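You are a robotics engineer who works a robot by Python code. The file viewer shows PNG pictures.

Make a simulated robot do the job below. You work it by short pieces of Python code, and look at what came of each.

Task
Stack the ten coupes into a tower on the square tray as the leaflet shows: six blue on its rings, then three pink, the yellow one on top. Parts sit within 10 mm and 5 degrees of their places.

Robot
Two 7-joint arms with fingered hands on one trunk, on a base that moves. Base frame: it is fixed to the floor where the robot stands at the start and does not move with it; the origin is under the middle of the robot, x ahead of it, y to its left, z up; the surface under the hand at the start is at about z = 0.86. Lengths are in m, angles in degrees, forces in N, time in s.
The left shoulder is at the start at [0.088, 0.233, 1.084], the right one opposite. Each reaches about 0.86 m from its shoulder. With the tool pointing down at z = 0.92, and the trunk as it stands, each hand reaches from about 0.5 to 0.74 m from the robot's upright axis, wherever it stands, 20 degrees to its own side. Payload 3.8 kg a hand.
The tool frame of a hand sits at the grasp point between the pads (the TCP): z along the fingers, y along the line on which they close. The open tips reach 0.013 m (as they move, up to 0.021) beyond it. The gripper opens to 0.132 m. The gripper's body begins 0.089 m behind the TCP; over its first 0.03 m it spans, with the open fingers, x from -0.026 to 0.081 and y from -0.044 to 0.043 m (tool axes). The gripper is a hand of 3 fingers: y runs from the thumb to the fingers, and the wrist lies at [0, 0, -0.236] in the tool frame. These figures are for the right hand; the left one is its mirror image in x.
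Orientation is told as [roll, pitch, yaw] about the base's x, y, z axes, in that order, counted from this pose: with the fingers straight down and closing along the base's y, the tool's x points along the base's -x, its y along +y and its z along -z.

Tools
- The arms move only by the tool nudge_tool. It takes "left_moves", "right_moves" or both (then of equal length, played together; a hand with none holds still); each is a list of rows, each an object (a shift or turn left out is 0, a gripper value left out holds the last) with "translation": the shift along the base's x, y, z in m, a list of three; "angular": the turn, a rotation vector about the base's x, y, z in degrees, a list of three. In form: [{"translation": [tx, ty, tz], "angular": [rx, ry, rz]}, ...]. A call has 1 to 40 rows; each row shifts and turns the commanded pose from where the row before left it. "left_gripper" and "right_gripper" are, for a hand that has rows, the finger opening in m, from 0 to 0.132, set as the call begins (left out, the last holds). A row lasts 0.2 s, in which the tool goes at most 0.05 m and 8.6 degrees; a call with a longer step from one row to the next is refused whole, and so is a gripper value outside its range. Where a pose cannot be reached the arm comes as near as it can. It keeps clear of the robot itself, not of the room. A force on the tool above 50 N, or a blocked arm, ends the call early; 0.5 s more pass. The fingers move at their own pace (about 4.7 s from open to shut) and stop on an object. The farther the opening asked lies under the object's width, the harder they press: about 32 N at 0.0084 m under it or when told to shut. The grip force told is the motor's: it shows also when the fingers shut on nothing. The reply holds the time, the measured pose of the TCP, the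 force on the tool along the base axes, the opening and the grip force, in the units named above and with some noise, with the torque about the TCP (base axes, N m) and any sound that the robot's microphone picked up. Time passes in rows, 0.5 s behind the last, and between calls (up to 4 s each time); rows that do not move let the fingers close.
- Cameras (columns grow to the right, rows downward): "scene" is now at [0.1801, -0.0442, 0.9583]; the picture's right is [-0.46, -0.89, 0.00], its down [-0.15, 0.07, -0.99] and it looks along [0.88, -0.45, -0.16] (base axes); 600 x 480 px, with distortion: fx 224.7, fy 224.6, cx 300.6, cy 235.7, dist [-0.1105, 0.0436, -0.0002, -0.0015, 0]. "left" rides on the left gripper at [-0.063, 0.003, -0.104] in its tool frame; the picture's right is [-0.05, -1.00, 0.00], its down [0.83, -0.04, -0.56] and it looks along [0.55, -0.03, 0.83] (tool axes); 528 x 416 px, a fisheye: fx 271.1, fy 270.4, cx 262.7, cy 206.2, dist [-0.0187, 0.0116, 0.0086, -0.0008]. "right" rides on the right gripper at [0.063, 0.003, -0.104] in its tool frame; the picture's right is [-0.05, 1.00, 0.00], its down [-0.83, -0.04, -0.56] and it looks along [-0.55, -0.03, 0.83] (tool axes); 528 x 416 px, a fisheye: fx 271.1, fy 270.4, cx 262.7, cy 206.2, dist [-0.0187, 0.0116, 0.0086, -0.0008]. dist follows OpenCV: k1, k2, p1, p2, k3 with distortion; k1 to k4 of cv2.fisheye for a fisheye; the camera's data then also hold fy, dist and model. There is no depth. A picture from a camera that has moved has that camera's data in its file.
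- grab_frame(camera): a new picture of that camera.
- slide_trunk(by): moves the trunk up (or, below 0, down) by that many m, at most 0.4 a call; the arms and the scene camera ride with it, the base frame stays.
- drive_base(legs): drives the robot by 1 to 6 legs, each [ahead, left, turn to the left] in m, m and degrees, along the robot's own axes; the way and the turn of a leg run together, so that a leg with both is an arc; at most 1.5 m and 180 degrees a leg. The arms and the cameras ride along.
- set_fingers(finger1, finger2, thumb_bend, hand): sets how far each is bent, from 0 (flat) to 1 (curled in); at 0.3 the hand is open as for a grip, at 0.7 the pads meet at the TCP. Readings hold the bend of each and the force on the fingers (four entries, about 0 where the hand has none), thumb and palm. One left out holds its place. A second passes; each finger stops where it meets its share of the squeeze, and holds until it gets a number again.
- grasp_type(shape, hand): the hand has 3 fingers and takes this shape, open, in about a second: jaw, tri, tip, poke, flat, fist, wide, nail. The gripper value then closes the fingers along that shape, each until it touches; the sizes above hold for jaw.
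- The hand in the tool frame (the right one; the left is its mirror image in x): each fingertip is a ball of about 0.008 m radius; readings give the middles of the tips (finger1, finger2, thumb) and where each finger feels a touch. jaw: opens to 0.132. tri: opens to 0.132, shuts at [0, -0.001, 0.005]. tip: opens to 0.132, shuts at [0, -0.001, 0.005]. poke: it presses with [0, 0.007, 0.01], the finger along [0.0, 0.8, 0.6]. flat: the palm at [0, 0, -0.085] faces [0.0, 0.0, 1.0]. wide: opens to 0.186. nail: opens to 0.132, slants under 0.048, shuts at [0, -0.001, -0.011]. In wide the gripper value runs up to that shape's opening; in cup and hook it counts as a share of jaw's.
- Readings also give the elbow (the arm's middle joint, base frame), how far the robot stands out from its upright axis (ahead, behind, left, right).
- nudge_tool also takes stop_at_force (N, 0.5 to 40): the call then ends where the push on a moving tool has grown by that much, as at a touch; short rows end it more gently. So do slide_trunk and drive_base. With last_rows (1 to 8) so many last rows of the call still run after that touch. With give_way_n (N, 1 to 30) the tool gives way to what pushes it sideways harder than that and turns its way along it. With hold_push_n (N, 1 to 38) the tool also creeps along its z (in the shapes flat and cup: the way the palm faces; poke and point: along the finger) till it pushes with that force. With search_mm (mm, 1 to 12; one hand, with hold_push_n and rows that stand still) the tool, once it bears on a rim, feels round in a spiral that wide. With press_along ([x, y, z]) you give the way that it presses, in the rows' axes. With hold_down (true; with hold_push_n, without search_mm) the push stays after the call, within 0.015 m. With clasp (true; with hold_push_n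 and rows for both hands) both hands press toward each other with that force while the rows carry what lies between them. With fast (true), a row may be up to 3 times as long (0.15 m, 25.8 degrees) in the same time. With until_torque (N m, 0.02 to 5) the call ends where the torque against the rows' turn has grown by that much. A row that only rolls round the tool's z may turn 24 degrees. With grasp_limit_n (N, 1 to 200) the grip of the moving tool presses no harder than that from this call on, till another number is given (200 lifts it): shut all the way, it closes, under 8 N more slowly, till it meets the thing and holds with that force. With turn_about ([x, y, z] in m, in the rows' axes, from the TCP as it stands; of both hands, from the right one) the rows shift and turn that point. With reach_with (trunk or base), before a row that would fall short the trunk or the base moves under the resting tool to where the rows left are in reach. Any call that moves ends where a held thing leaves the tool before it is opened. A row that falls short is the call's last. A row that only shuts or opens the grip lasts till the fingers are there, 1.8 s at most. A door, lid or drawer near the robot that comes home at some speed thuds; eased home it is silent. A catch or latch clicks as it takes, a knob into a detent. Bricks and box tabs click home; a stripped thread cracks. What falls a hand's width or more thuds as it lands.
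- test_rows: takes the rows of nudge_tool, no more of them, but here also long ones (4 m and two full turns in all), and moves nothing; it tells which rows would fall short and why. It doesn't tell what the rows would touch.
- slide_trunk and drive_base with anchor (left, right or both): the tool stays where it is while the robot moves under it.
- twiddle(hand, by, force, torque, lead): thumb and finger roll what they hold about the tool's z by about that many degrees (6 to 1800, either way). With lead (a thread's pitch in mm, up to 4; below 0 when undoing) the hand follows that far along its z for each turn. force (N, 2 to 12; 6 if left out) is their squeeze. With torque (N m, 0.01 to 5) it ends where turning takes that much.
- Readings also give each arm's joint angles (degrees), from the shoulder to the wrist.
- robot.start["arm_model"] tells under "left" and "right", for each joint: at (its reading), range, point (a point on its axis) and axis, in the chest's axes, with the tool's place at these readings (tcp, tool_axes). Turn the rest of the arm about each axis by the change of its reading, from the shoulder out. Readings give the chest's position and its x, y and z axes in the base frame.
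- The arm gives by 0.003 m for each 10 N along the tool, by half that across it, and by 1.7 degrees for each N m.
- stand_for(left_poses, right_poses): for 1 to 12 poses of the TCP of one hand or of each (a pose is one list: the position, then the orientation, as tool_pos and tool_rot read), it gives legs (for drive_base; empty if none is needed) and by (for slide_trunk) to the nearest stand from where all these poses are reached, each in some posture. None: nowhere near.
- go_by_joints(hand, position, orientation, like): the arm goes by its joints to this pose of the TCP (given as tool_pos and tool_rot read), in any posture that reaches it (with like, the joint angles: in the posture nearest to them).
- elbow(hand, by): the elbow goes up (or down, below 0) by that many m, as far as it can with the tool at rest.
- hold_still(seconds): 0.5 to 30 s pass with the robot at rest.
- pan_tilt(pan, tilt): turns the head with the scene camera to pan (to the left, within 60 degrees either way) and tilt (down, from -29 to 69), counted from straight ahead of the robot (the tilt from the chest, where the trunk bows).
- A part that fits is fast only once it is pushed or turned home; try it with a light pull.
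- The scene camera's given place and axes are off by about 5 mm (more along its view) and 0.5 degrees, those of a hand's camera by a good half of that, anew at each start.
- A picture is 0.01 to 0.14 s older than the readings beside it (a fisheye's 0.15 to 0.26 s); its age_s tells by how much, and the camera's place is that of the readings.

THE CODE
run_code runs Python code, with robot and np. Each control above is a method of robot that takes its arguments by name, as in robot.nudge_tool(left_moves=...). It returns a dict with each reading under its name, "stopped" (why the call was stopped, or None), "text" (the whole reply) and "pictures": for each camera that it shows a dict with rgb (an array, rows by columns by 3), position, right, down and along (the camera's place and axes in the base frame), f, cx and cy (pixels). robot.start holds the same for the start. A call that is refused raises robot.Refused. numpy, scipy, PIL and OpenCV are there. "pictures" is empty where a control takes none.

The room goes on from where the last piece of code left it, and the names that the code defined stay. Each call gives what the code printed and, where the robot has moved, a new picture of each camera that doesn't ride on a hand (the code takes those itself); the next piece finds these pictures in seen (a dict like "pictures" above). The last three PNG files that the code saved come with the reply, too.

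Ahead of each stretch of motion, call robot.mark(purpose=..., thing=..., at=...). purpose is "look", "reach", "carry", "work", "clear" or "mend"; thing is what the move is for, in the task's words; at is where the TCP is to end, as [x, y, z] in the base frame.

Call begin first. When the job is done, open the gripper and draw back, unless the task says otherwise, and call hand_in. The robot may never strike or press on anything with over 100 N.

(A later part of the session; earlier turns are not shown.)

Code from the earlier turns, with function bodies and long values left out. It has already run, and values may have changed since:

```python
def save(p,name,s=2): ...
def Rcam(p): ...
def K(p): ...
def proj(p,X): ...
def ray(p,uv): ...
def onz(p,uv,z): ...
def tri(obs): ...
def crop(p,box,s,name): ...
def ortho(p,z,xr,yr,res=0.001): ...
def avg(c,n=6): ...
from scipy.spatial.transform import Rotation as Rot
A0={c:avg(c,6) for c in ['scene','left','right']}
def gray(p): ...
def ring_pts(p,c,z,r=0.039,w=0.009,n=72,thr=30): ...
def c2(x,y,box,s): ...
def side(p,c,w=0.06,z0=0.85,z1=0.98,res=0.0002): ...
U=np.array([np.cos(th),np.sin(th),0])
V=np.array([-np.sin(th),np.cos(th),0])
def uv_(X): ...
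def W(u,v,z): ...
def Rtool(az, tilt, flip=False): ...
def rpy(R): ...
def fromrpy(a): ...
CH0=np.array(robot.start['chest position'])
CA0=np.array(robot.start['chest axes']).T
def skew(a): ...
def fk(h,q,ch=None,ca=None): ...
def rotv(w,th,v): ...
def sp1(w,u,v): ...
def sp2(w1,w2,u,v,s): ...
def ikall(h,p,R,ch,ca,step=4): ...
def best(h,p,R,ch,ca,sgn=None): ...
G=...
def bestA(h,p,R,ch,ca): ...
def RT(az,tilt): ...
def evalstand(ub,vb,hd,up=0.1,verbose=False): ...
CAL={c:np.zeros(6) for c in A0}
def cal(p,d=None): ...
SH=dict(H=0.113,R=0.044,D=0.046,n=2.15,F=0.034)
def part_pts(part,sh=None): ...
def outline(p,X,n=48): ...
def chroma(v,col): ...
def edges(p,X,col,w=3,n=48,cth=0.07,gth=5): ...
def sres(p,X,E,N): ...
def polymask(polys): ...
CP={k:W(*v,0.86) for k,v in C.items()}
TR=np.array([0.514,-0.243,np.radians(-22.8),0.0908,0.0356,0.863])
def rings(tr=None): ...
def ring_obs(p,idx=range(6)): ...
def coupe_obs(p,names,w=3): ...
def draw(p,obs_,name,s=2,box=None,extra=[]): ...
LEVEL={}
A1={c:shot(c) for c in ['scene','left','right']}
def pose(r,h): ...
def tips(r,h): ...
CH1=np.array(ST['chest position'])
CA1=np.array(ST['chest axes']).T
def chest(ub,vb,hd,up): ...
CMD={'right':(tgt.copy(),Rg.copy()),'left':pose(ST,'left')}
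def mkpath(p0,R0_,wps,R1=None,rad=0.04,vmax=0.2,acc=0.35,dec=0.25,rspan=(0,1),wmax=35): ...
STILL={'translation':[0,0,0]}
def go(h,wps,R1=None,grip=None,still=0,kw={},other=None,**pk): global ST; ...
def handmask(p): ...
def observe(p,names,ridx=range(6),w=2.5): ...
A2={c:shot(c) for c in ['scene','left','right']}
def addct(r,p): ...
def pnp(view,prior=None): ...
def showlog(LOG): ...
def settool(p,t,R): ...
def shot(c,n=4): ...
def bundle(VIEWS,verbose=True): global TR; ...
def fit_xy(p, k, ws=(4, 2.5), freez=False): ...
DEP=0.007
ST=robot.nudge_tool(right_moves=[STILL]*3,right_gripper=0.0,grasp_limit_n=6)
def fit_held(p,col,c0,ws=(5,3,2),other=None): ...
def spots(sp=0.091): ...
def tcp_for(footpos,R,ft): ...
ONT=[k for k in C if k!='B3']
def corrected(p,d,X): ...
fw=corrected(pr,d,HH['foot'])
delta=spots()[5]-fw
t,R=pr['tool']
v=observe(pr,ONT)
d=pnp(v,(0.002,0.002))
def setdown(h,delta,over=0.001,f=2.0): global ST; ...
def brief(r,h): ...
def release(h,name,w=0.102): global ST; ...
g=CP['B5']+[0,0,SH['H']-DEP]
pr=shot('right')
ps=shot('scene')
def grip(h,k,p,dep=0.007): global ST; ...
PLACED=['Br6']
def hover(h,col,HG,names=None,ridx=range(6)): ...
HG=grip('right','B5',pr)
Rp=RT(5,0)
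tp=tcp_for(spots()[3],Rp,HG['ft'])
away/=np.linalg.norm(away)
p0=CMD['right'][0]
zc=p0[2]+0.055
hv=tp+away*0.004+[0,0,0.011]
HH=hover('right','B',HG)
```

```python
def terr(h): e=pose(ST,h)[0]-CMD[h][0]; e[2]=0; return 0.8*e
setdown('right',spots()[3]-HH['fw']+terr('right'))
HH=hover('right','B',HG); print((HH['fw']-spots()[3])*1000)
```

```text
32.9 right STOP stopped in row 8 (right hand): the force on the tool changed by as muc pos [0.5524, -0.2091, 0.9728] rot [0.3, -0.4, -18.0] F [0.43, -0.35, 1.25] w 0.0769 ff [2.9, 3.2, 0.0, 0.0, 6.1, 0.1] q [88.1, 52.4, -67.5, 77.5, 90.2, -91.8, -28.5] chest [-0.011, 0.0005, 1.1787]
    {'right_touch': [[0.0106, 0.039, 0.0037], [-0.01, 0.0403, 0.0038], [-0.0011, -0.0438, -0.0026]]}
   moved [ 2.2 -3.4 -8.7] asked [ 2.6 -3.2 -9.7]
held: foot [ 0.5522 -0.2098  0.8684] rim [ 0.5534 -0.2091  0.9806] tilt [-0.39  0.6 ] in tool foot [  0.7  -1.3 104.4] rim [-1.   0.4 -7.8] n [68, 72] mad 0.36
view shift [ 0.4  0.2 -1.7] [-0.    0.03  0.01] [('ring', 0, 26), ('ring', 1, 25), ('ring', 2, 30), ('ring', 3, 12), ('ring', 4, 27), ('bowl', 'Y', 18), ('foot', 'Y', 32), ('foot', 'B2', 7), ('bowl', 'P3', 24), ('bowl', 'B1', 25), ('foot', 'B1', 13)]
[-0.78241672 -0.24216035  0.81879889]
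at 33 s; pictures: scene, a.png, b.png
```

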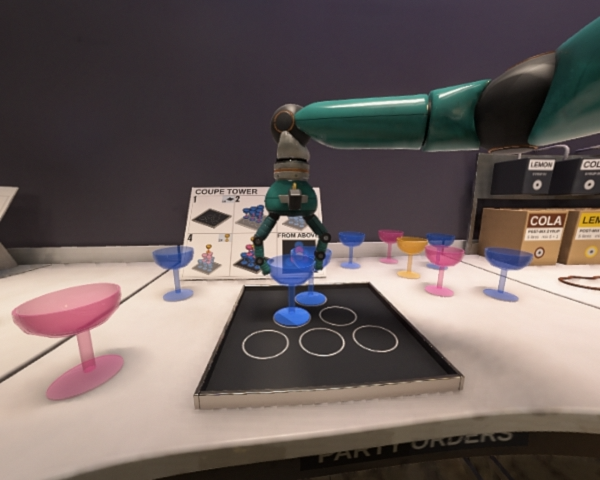

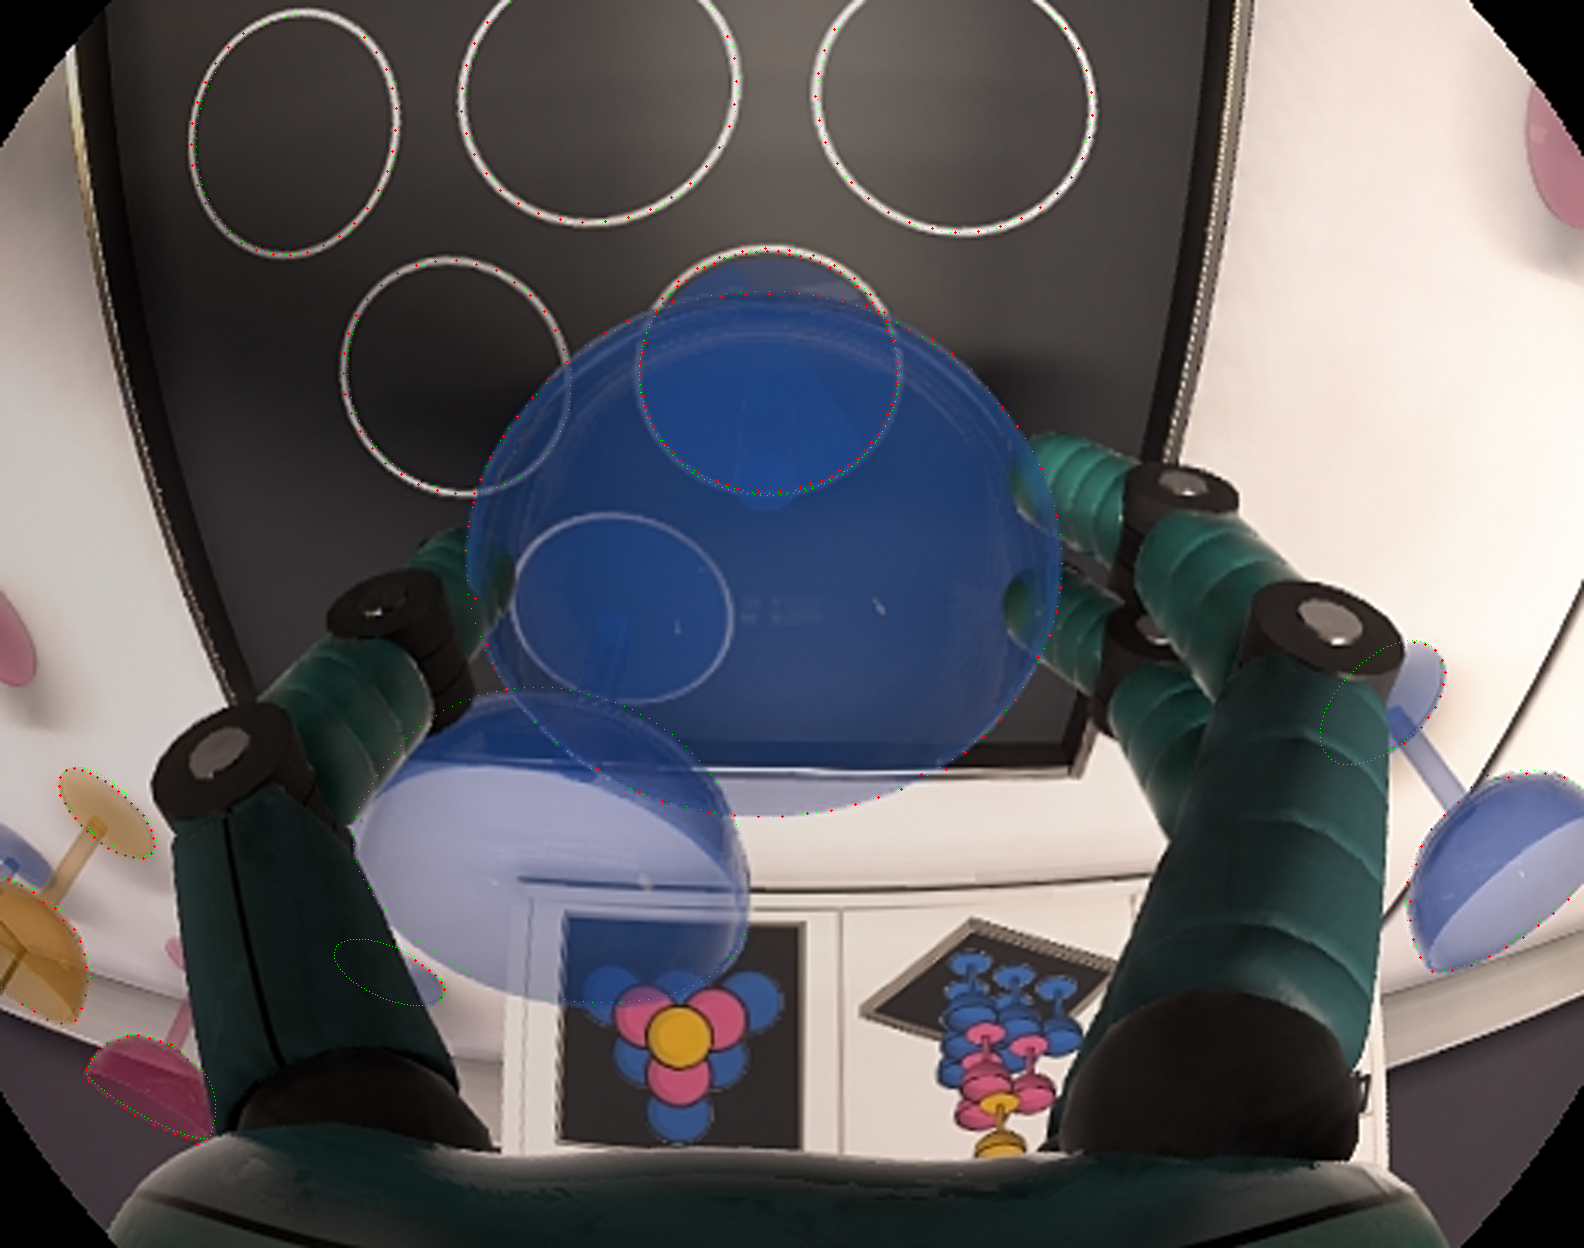

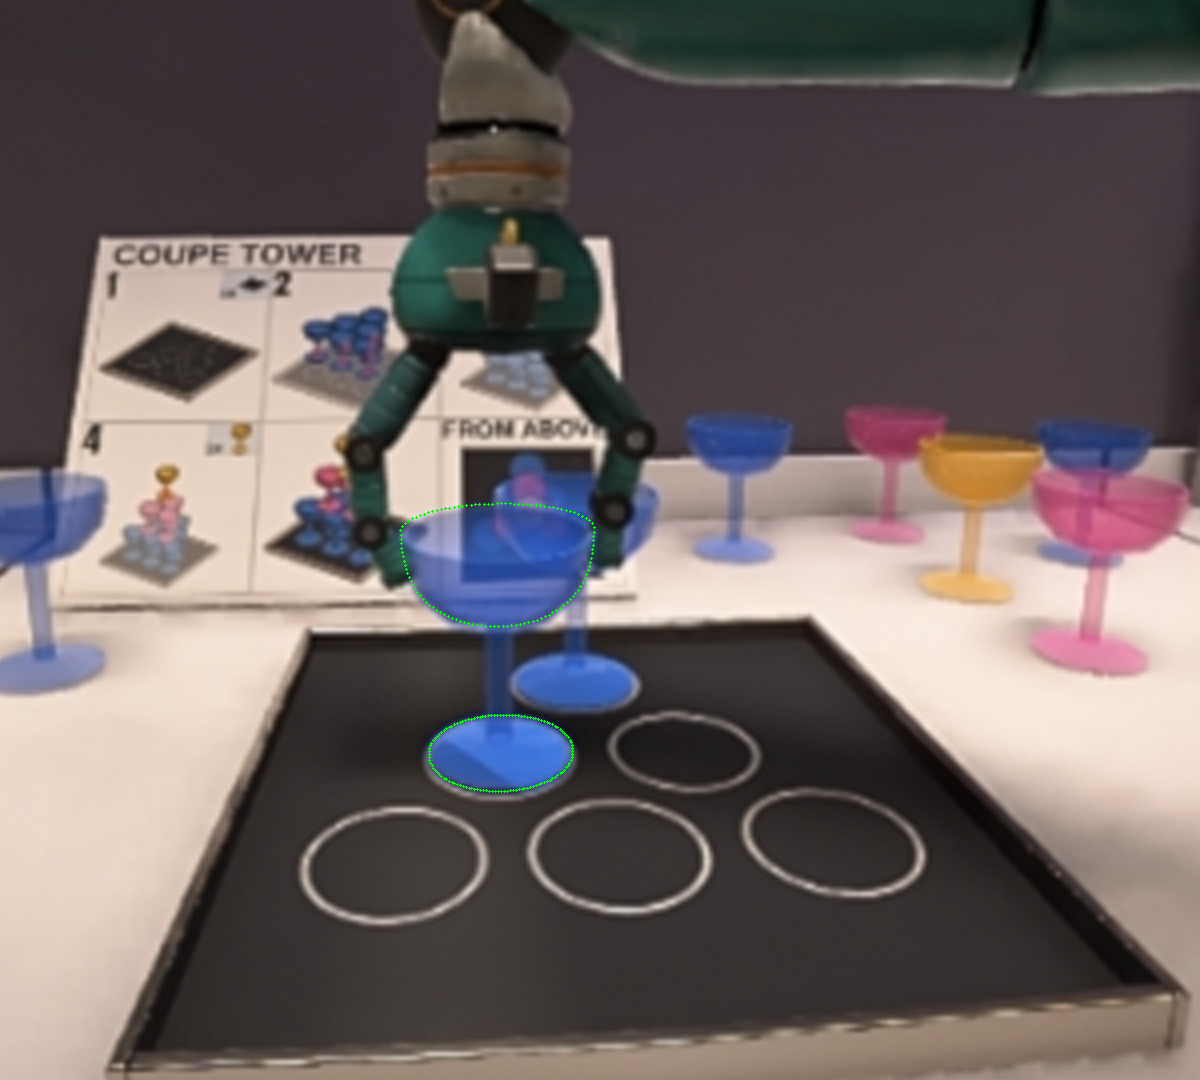

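```python
CP['Br4']=np.r_[HH['fw'][:2],TR[5]]; LEVEL['Br4']=0; PLACED.append('Br4')
def inchest(p,ch,ca):
    q=cal(p); q['position']=ca.T@(q['position']-ch); q['right'],q['down'],q['along']=(ca.T@Rcam(q)).T; return q
a=inchest(A0['left'],CH0,CA0); b=inchest(A1['left'],CH1,CA1)
for u0,u1 in [((485,518),(490,503)),((530,535),(532,508)),((403,601),(388,628))]:
    X,e=tri([(a,c2(*u0,(0,0),2)),(b,c2(*u1,(0,0),2))]); print((CH1+CA1@X).round(3),e)
s0=cal(A0['scene']);s1=cal(A1['scene'])
for u0,u1 in [((953,444),(958,561)),((570,439),(577,560)),((975,690),(978,828)),((527,695),(542,837))]:
    X,e=tri([(s0,c2(*u0,(0,0),3)),(s1,c2(*u1,(0,0),3))]); print('leaflet',uv_(X),e)
for u0,u1 in [((1535,975),(1525,1300)),((1422,495),(1422,594)),((1437,380),(1437,462)),((1565,513),(1583,630)),((1585,378),(1593,478))]:
    X,e=tri([(s0,c2(*u0,(0,0),3)),(s1,c2(*u1,(0,0),3))]); print('apron/rack',uv_(X),e)
print('knee',tri([(cal(A1['left']),c2(412,347,(0,0),2)),(cal(A2['left']),c2(688,345,(0,0),2))]))
print('thigh',tri([(cal(A1['left']),c2(395,475,(0,0),2)),(cal(A2['left']),c2(738,470,(0,0),2))]))
release('right','second blue coupe')
p0=CMD['right'][0]
go('right',[np.r_[p0[:2],1.08],[p0[0],p0[1]-0.07,1.09]],rad=0.05)
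```

```text
[ 0.109 -0.053  0.857] [array([1.3, 0.1]), array([-1.4, -0.1])]
[ 0.068 -0.103  0.819] [array([-0.4,  0.1]), array([ 0.5, -0.1])]
[0.103 0.02  1.015] [array([-2.4, -0.4]), array([2.6, 0.3])]
leaflet [[ 0.9637 -0.086   1.1253]] [array([-0.,  0.]), array([ 0., -0.])]
leaflet [[0.9562 0.3342 1.1259]] [array([0.1, 0. ]), array([-0.1, -0. ])]
leaflet [[ 0.8005 -0.0849  0.8691]] [array([-0.3,  0. ]), array([ 0.3, -0. ])]
leaflet [[0.7954 0.3232 0.8683]] [array([ 0.3, -0. ]), array([-0.3,  0. ])]
apron/rack [[ 0.3832 -0.2274  0.82  ]] [array([-1.1, -0.3]), array([1.3, 0.7])]
apron/rack [[ 1.0113 -0.7308  1.0993]] [array([-0.,  0.]), array([ 0., -0.])]
apron/rack [[ 1.2153 -0.923   1.3161]] [array([-0.1,  0. ]), array([ 0.1, -0. ])]
apron/rack [[ 0.8372 -0.7606  1.0594]] [array([ 3.8, -0.9]), array([-3.7,  0.5])]
apron/rack [[ 0.9953 -0.9375  1.2522]] [array([ 2.3, -0.7]), array([-2.2,  0.5])]
knee (array([0.07716267, 0.10048715, 0.45340603]), [array([-0.,  0.]), array([-0., -0.])])
thigh (array([-0.02505699,  0.09483826,  0.67051491]), [array([-0.1,  0.7]), array([-0.1, -0.7])])
34.3 right  pos [0.5524, -0.2092, 0.9727] rot [0.3, -0.4, -18.0] F [0.05, -0.02, 0.0] w 0.0986 ff [0.0, 0.1, 0.1, 0.1, 0.0, 0.0] q [88.1, 52.4, -67.5, 77.5, 90.2, -91.8, -28.5] chest [-0.011, 0.0005, 1.1787]
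36.3 right  pos [0.5528, -0.2778, 1.0881] rot [0.4, -0.4, -17.9] F [0.0, -1.0, 1.1] w 0.0986 ff [0.0, 0.0, 0.0, 0.0, 0.1, 0.1] q [96.2, 59.9, -63.5, 71.9, 95.2, -103.4, -37.9] chest [-0.011, 0.0005, 1.1788]
   err mm [-0.3  0.5 -1.9] deg [ 0.26 -0.5  -0.1 ] rows 8
at 36 s; pictures: scene
```

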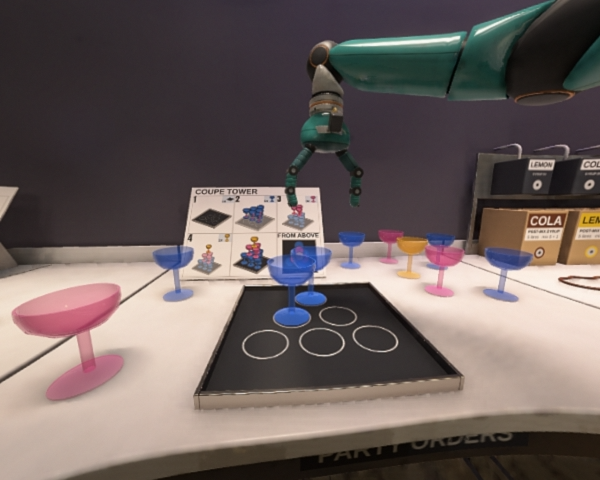

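```python
def testseq(h,seq,off=np.zeros(3)):
    p,R=CMD[h]; rows=[]
    for q,R1 in seq:
        q=q-off; rows.append({'translation':(q-p).tolist(),'angular':Rot.from_matrix(R1@R.T).as_rotvec(degrees=True).tolist()}); p,R=q,R1
    return robot.test_rows(**{h+'_moves':rows})['text'].split('\n')[0]
def job(k,az,tilt,g,az2,lv,zc):
    c=CP[k]; e=W(*G[g],0); z=0.972+lv*0.112
    return [(np.r_[c[:2],1.05],RT(az,tilt)),(np.r_[c[:2],0.965],RT(az,tilt)),(np.r_[c[:2],min(zc,1.10)],RT(az,tilt)),(np.r_[e[:2],zc],RT(az2,tilt)),(np.r_[e[:2],z],RT(az2,tilt)),(np.r_[e[:2],z+0.07],RT(az2,tilt))]
for ub,vb in [(0.17,-0.15),(0.19,-0.15),(0.19,-0.11),(0.205,-0.14)]:
    off=W(ub,vb,0); print('==',ub,vb,off.round(3))
    for tl in [10,15,20]:
        print(tl,'blue',testseq('right',job('B2',10,tl,'R5',58,0,1.02)+job('B4',0,0,'R2',0,0,1.02)+job('B6',-10,0,'R3',58,0,1.02),off)[:400])
        print(tl,'pink',testseq('right',job('P3',0,tl,'Pc',30,1,1.12)+job('P2',10,0,'Pb',58,1,1.12)+job('Y',0,0,'T',30,2,1.23),off)[:400])
    print('left',testseq('left',job('B1',-10,0,'R1',-58,0,1.02)+job('P1',-10,0,'Pa',-30,1,1.12),off)[:400])
```

```text
== 0.17 -0.15 [ 0.099 -0.204  0.   ]
10 blue every row is in reach
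10 pink right hand would fall short: row 1, 2, 3 (row 1: the arm is stretched; short by 0.035 m and 1.0 degrees; another posture of the arm reaches the last pose; with reach_with the robot looks for a place from which the rows are in reach)
15 blue every row is in reach
15 pink right hand would fall short: row 3 (row 3: the arm is stretched; short by 0.022 m and 0.0 degrees; another posture of the arm reaches the last pose; with reach_with the robot looks for a place from which the rows are in reach)
20 blue every row is in reach
20 pink every row is in reach
left left hand would fall short: row 1, 2, 3 (row 1: the arm is stretched; short by 0.025 m and 1.0 degrees; another posture of the arm reaches the last pose; with reach_with the robot looks for a place from which the rows are in reach)
== 0.19 -0.15 [ 0.117 -0.212  0.   ]
10 blue every row is in reach
10 pink right hand would fall short: row 3 (row 3: the arm is stretched; short by 0.032 m and 0.0 degrees; another posture of the arm reaches the last pose; with reach_with the robot looks for a place from which the rows are in reach)
15 blue every row is in reach
15 pink every row is in reach
20 blue every row is in reach
20 pink every row is in reach
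left every row is in reach
== 0.19 -0.11 [ 0.133 -0.175  0.   ]
10 blue every row is in reach
10 pink right hand would fall short: row 3 (row 3: the arm is stretched; short by 0.034 m and 0.0 degrees; another posture of the arm reaches the last pose; with reach_with the robot looks for a place from which the rows are in reach)
15 blue every row is in reach
15 pink every row is in reach
20 blue every row is in reach
20 pink every row is in reach
left every row is in reach
== 0.205 -0.14 [ 0.135 -0.209  0.   ]
10 blue every row is in reach
10 pink every row is in reach
15 blue every row is in reach
15 pink every row is in reach
20 blue every row is in reach
20 pink every row is in reach
left every row is in reach
at 36 s; pictures: scene
```

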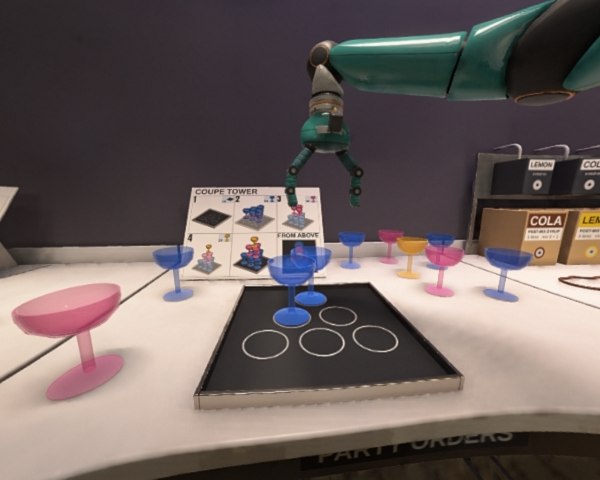

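```python
robot.mark(purpose='reach',thing='third blue coupe',at=(CP['B2']+[0,0,0.105]).round(4).tolist())
off=W(0.195,-0.135,0); old={h:pose(ST,h) for h in CMD}
ST=robot.drive_base(legs=[[off[0],off[1],0]]); brief(ST,'right'); brief(ST,'left'); print(ST['robot x, y, heading'],off)
assert not ST['stopped']
robot.mark(purpose='look',thing='square tray',at=ST['right_tool_pos'])
ST=robot.pan_tilt(pan=-8,tilt=22); brief(ST,'right'); brief(ST,'left')
for h in CMD: CMD[h]=pose(ST,h)
A3={c:shot(c) for c in ['scene','left','right']}
V3={c:observe(A3[c],ONT+PLACED,w=4) for c in A3}
for c,n in zip(V3,'abc'):
    p=A3[c]; d=pnp(V3[c],(0.01,0.01)); print(c,((cal(p,d)['position']-cal(p)['position'])*1000).round(1),np.degrees(Rcam(p)@(d-CAL[c])[3:]).round(2)); draw(*V3[c],n+'.png',2)
```

```text
39.1 right  pos [0.6816, -0.4833, 1.0874] rot [0.4, -0.4, -18.1] F [0.0, 0.6, 0.7] w 0.0986 ff [0.0, 0.0, 0.0, 0.0, 0.0, 0.0] q [96.2, 60.0, -63.5, 72.0, 95.1, -103.4, -37.8] chest [0.1161, -0.2057, 1.1778]
39.1 left  pos [0.6147, 0.0417, 1.1504] rot [-0.2, 0.0, -22.7] F [-0.8, -0.4, -0.3] w 0.1111 ff [0.1, 0.1, 0.0, 0.0, 0.1, 0.0] q [108.2, 67.5, -72.1, 86.0, -71.7, 104.0, -67.6] chest [0.1161, -0.2057, 1.1778]
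[0.128, -0.2078, 0.3] [ 0.12744871 -0.20001706  0.        ]
40.4 right  pos [0.6815, -0.4831, 1.0877] rot [0.4, -0.4, -18.1] F [-0.8, 0.0, 0.3] w 0.0986 ff [0.0, 0.0, 0.0, 0.0, 0.0, 0.0] q [96.2, 60.0, -63.5, 72.0, 95.1, -103.4, -37.8] chest [0.1159, -0.2055, 1.1778]
40.4 left  pos [0.6146, 0.042, 1.1506] rot [-0.2, 0.0, -22.7] F [0.2, 0.1, 0.1] w 0.1111 ff [0.0, 0.0, 0.0, 0.0, 0.0, 0.0] q [108.2, 67.5, -72.1, 86.0, -71.7, 104.0, -67.6] chest [0.1159, -0.2055, 1.1778]
scene [ 0.4  0.5 -0.6] [0.02 0.   0.01]
left [-0.2  0.6 -1.1] [-0.21 -0.04  0.02]
right [-2.7 -0.8 -0.6] [ 0.12 -0.14  0.07]
at 40 s; pictures: scene, a.png, b.png, c.png
```

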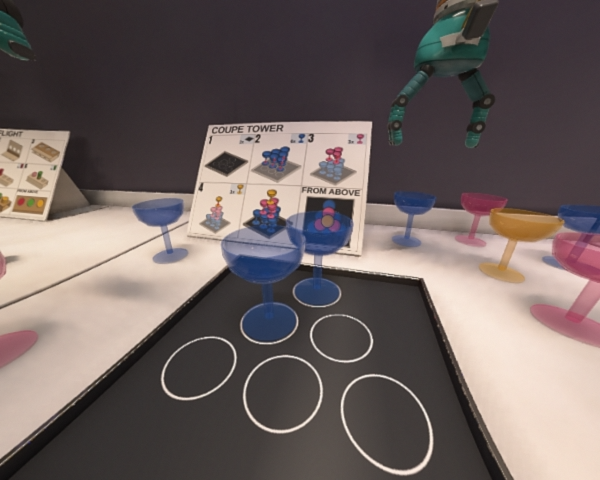

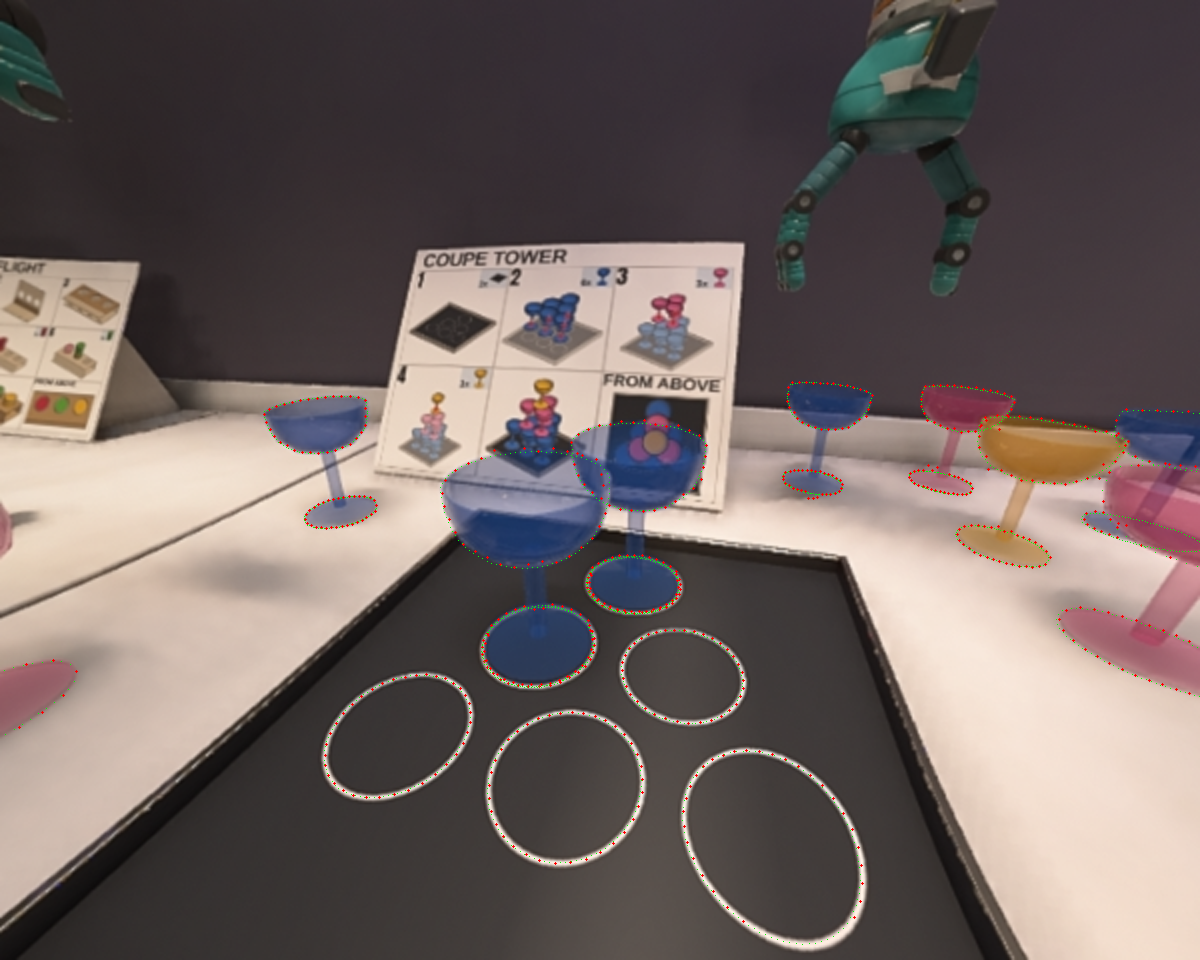

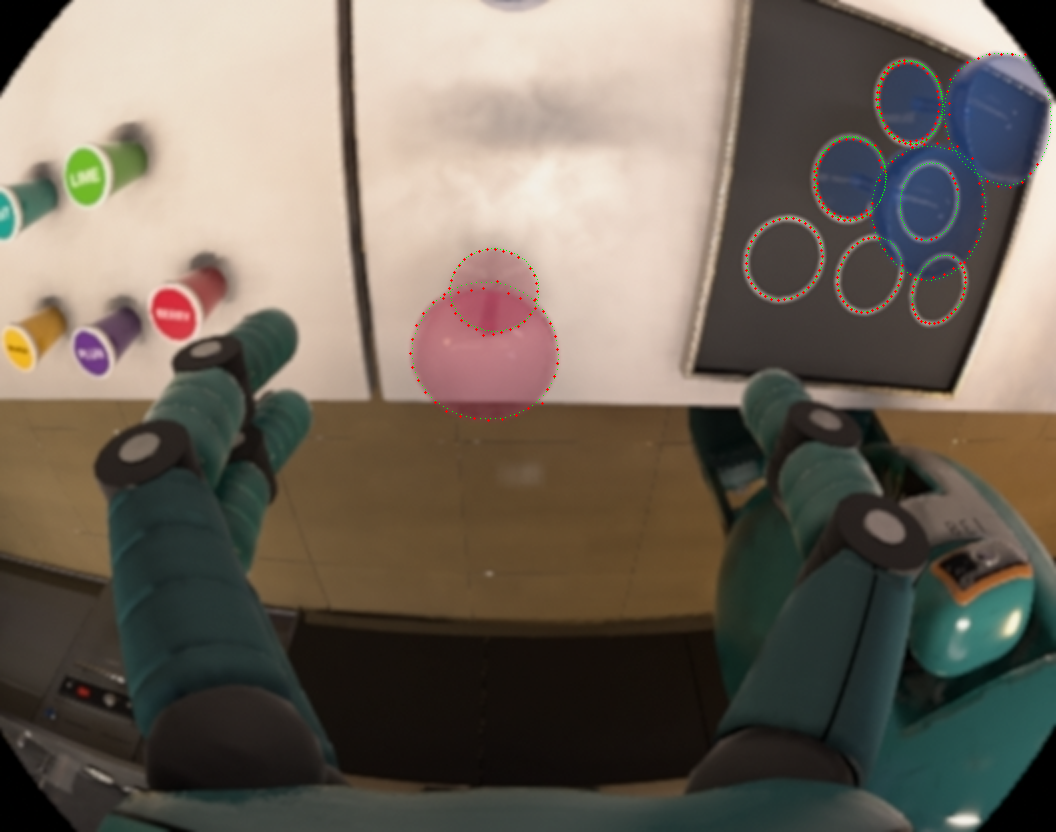

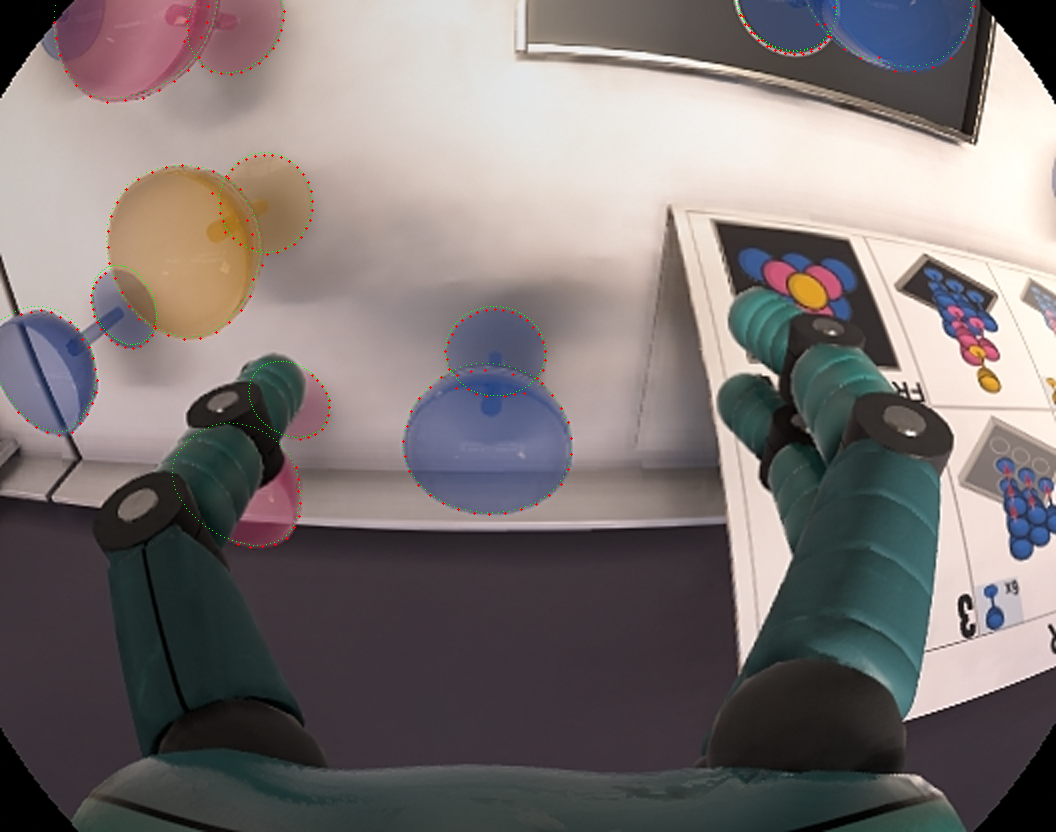

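```python
def chs(): return np.array(ST['chest position']),np.array(ST['chest axes']).T
for k,h,az in [('B2','right',10),('B6','right',-15),('P3','right',-3),('B1','left',10)]:
    print(k,[(tl,[int(bestA(h,np.r_[CP[k][:2],z],RT(az,tl),*chs())[1]) for z in (0.965,1.03,1.11)]) for tl in (0,5,10,15,20)])
def gpos(k,R,dep=0.007): return CP[k]+[0,0,SH['H']-dep-0.0045]-R[:,2]*0.0045
Rg=RT(10,8); g=gpos('B2',Rg)
robot.mark(purpose='reach',thing='third blue coupe',at=g.round(4).tolist())
go('right',[g+[0,0,0.07],g+[0,0,0.035]],R1=Rg,rad=0.04,still=2)
pr=shot('right'); print(fit_xy(pr,'B2'),CP['B2']); draw(*observe(pr,ONT),'a.png',2)
```

```text
B2 [(0, [-99, -99, -99]), (5, [36, 32, -99]), (10, [43, 39, 29]), (15, [45, 44, 35]), (20, [50, 45, 40])]
B6 [(0, [38, 29, 20]), (5, [41, 34, 27]), (10, [46, 39, 31]), (15, [51, 43, 35]), (20, [51, 46, 37])]
P3 [(0, [-99, -99, -99]), (5, [-99, -99, -99]), (10, [33, 29, -99]), (15, [46, 42, 32]), (20, [50, 47, 38])]
B1 [(0, [31, 25, -99]), (5, [38, 34, 28]), (10, [44, 38, 35]), (15, [50, 45, 41]), (20, [51, 51, 42])]
42.6 right  pos [0.7762, -0.5363, 0.9995] rot [0.1, -8.0, -12.7] F [0.27, -0.09, -0.04] w 0.0986 ff [0.0, 0.0, 0.0, 0.0, 0.1, 0.0] q [90.9, 50.0, -65.6, 47.0, 84.1, -88.6, -61.3] chest [0.1159, -0.2055, 1.1778]
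   err mm [-0.9  0.2 -0.8] deg [ 0.1  -0.02  0.11] rows 10
[ 0.7789203  -0.53660607  0.86015318] [ 0.77773621 -0.53663095  0.86015318]
at 43 s; pictures: scene, a.png
```

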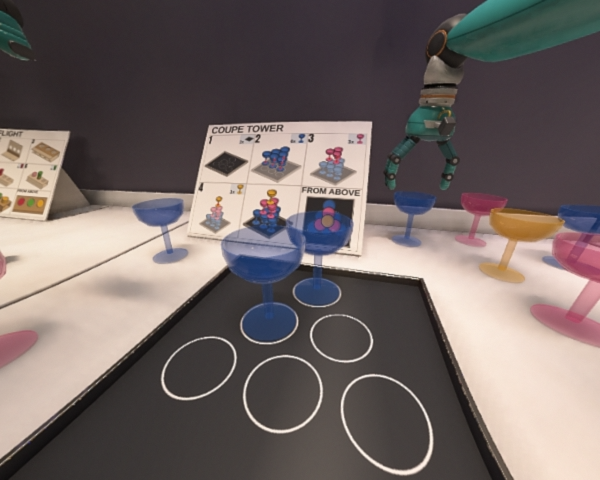

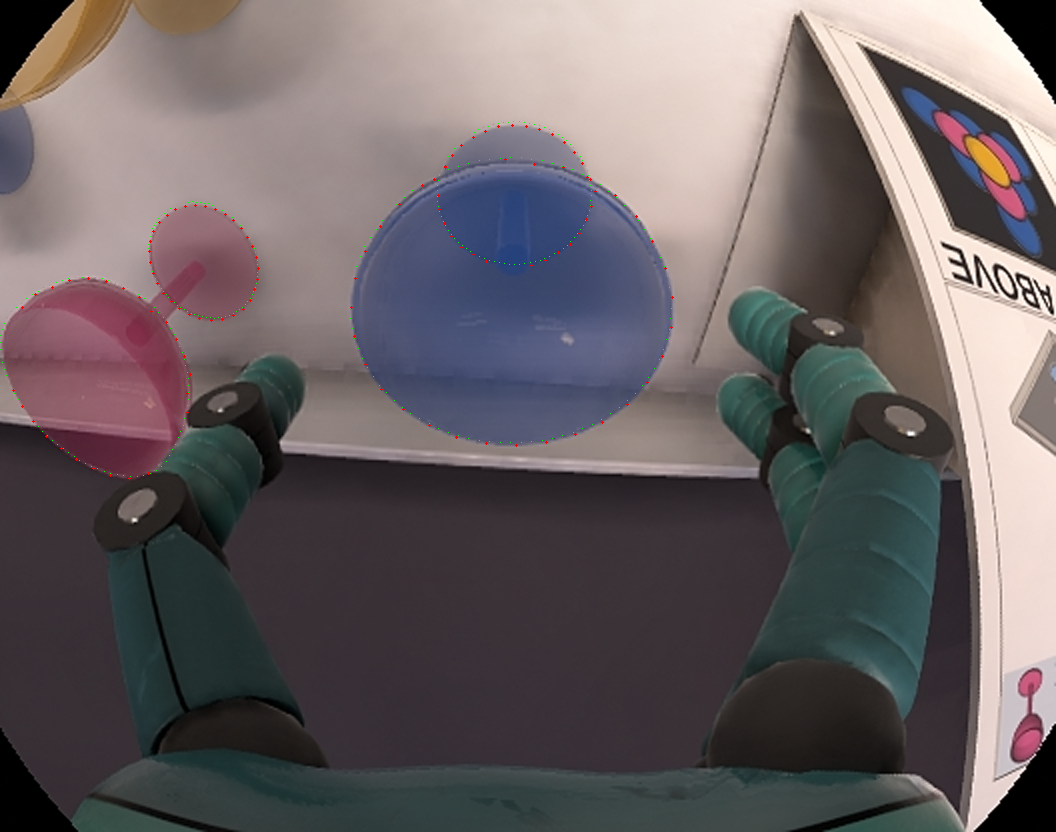

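```python
tt=np.linspace(0,np.pi/2,25)
PROF=np.vstack([np.c_[np.linspace(0,SH['R'],20),np.full(20,SH['H'])],np.c_[SH['R']*np.cos(tt)**(2/SH['n']),SH['H']-SH['D']*np.sin(tt)**(2/SH['n'])],np.c_[np.full(12,0.006),np.linspace(0.07,0.007,12)],np.c_[np.linspace(0.006,SH['F'],8),np.linspace(0.007,0.002,8)],np.c_[np.linspace(SH['F'],0,15),np.zeros(15)]])
def hand_sph(h,yt):
    s=[]
    for x,sg in [(0.012,1),(-0.012,1),(0,-1)]:
        s+=[(x,sg*yt,0.005,0.009),(x,sg*(yt+0.012),-0.017,0.013),(x,sg*0.068,-0.045,0.014),(x,sg*0.05,-0.07,0.013)]
    s+=[(0,0,-0.128,0.047),(0.07*(1 if h=='right' else -1),0,-0.11,0.024),(0,0,-0.19,0.04),(0,0,-0.236,0.04)]
    return np.array(s)
def d_leaf(X):
    q=np.c_[X@U,X@V,X[:,2]]; n=np.array([-0.256,0.163]); n/=np.linalg.norm(n)
    a=np.maximum((q[:,0]-0.795)*n[0]+(q[:,2]-0.868)*n[1],q[:,2]-1.127); b=np.maximum(-0.086-q[:,1],q[:,1]-0.335)
    return np.hypot(np.maximum(a,0),np.maximum(b,0))
def clearance(h,Q,Rs,ft=None,skip=()):
    sp=hand_sph(h,0.05 if ft is not None else 0.06); out={}
    def put(k,d,i):
        if k not in out or d<out[k][0]: out[k]=(d,i)
    for i in np.arange(0,len(Q)-0.99,0.25):
        j=int(i); j2=min(j+1,len(Q)-1); t=Q[j]+(Q[j2]-Q[j])*(i-j); R=Rs[int(round(i))]
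        X=t+sp[:,:3]@R.T; put('hand-leaflet',(d_leaf(X)-sp[:,3]).min(),i); put('hand-wall',(1.04-X@U-sp[:,3]).min(),i)
        f=None if ft is None else t+R@ft
        if f is not None:
            put('held-leaflet',d_leaf(np.vstack([f+part_pts('rim'),f+part_pts('foot')])).min(),i)
            e=f-np.r_[TR[:2],0]; m=max(abs(e@U),abs(e@V))
            put('held-trayrim',np.hypot(max(abs(m-0.158)-0.04,0),max(f[2]-0.882,0)),i)
        for k in ONT+PLACED:
            if k in skip: continue
            c=CP[k]; rz=np.c_[np.linalg.norm(X[:,:2]-c[:2],axis=1),X[:,2]-c[2]]
            put('hand-'+k,(np.linalg.norm(rz[:,None]-PROF[None],axis=2).min(1)-sp[:,3]).min(),i)
            if f is not None:
                D=np.linalg.norm(f[:2]-c[:2])
                put('held-'+k,np.hypot(np.maximum(D-PROF[:,None,0]-PROF[None,:,0],0),PROF[:,None,1]+f[2]-PROF[None,:,1]-c[2]).min(),i)
    o=sorted(out.items(),key=lambda a:a[1][0])[:6]
    print('clear mm',[(k,round(d*1000),float(i)) for k,(d,i) in o],'of',len(Q)-1); return o[0][1][0]
def safe_go(h,wps,R1=None,ft=None,need=0.005,grip=None,still=2,other=None,dry=False,**pk):
    rows,Q,Rs=mkpath(*CMD[h],wps,R1,**pk)
    c=clearance(h,Q,Rs,ft)
    if dry: return
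    assert c>need
    return go(h,wps,R1,grip=grip,still=still,other=other,**pk)
def dirn(a): return np.cos(np.radians(a))*U+np.sin(np.radians(a))*V
HG=grip('right','B2',pr); ONT.remove('B2')
Rp=RT(58,8); tp=tcp_for(spots()[4],Rp,HG['ft'])
robot.mark(purpose='carry',thing='third blue coupe',at=tp.round(4).tolist())
p0=CMD['right'][0]; zc=p0[2]+0.052; hv=tp-dirn(60)*0.0045+[0,0,0.011]
safe_go('right',[np.r_[p0[:2],zc],W(0.56,-0.195,zc),np.r_[hv[:2],zc],hv],Rp,HG['ft'],rad=[0.035,0.12,0.035],rspan=(0.25,0.85),vmax=0.22)
HH=hover('right','B',HG); print((spots()[4]-HH['fw'])*1000)
```

```text
down [ 0.0021 -0.0002 -0.0342]
43.7 right  pos [0.7801, -0.5363, 0.966] rot [0.1, -8.0, -12.7] F [-0.1, -0.3, 0.2] w 0.0986 ff [0.0, 0.0, 0.0, 0.1, 0.0, 0.1] q [88.0, 48.3, -65.5, 45.6, 83.0, -85.5, -61.9] chest [0.1159, -0.2055, 1.1778]
   err mm [ 0.9  0.4 -0.1] deg [ 0.1  -0.02  0.11] rows 4
45.5 right  pos [0.7801, -0.5363, 0.9662] rot [0.2, -8.0, -12.7] F [-0.09, -0.05, 0.0] w 0.0774 ff [3.2, 3.1, 0.1, 0.0, 5.9, 0.1] q [88.0, 48.3, -65.5, 45.6, 83.0, -85.5, -61.9] chest [0.116, -0.2055, 1.1778]
    {'right_touch': [[0.0116, 0.0398, 0.0032], [-0.0101, 0.0404, 0.0041], [0.0007, -0.0442, -0.004]]}
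held: foot [ 0.7795 -0.536   0.8613] rim [ 0.7785 -0.5354  0.9735] tilt [-0.3  -0.48] in tool foot [ 15.3  -0.2 103.8] rim [ 0.7  0.6 -7.4] n [61, 65] mad 0.3
clear mm [('held-Br6', 7, 16.0), ('held-Br4', 8, 16.0), ('hand-Br4', 15, 16.0), ('hand-leaflet', 25, 0.0), ('hand-Br6', 30, 16.0), ('held-trayrim', 31, 6.25)] of 16
49.4 right  pos [0.5133, -0.296, 0.983] rot [-0.1, -8.0, 35.2] F [0.26, 0.12, -0.08] w 0.0773 ff [3.2, 3.2, 0.1, 0.0, 6.2, 0.0] q [87.1, 54.3, -65.0, 122.1, 86.8, -88.2, -39.1] chest [0.1157, -0.2068, 1.1776]
    {'right_touch': [[0.0107, 0.0397, 0.0044], [-0.0102, 0.0403, 0.0036], [0.0004, -0.0436, -0.0042]]}
   err mm [-1.5 -0.7  1.2] deg [-0.08 -0.06 -0.01] rows 18
held: foot [ 0.5135 -0.2972  0.877 ] rim [ 0.5131 -0.2967  0.9893] tilt [-0.29 -0.18] in tool foot [ 15.3  -0.9 104.8] rim [-0.4 -0.5 -6.3] n [56, 63] mad 0.35
view shift [-0.5  0.7 -1.5] [-0.02  0.    0.01] [('ring', 0, 11), ('ring', 1, 30), ('ring', 2, 21), ('bowl', 'P1', 19), ('bowl', 'B1', 31), ('foot', 'B1', 32)]
[ 4.85672812  3.35725495 -9.7480663 ]
at 49 s; pictures: scene, a.png, b.png
```

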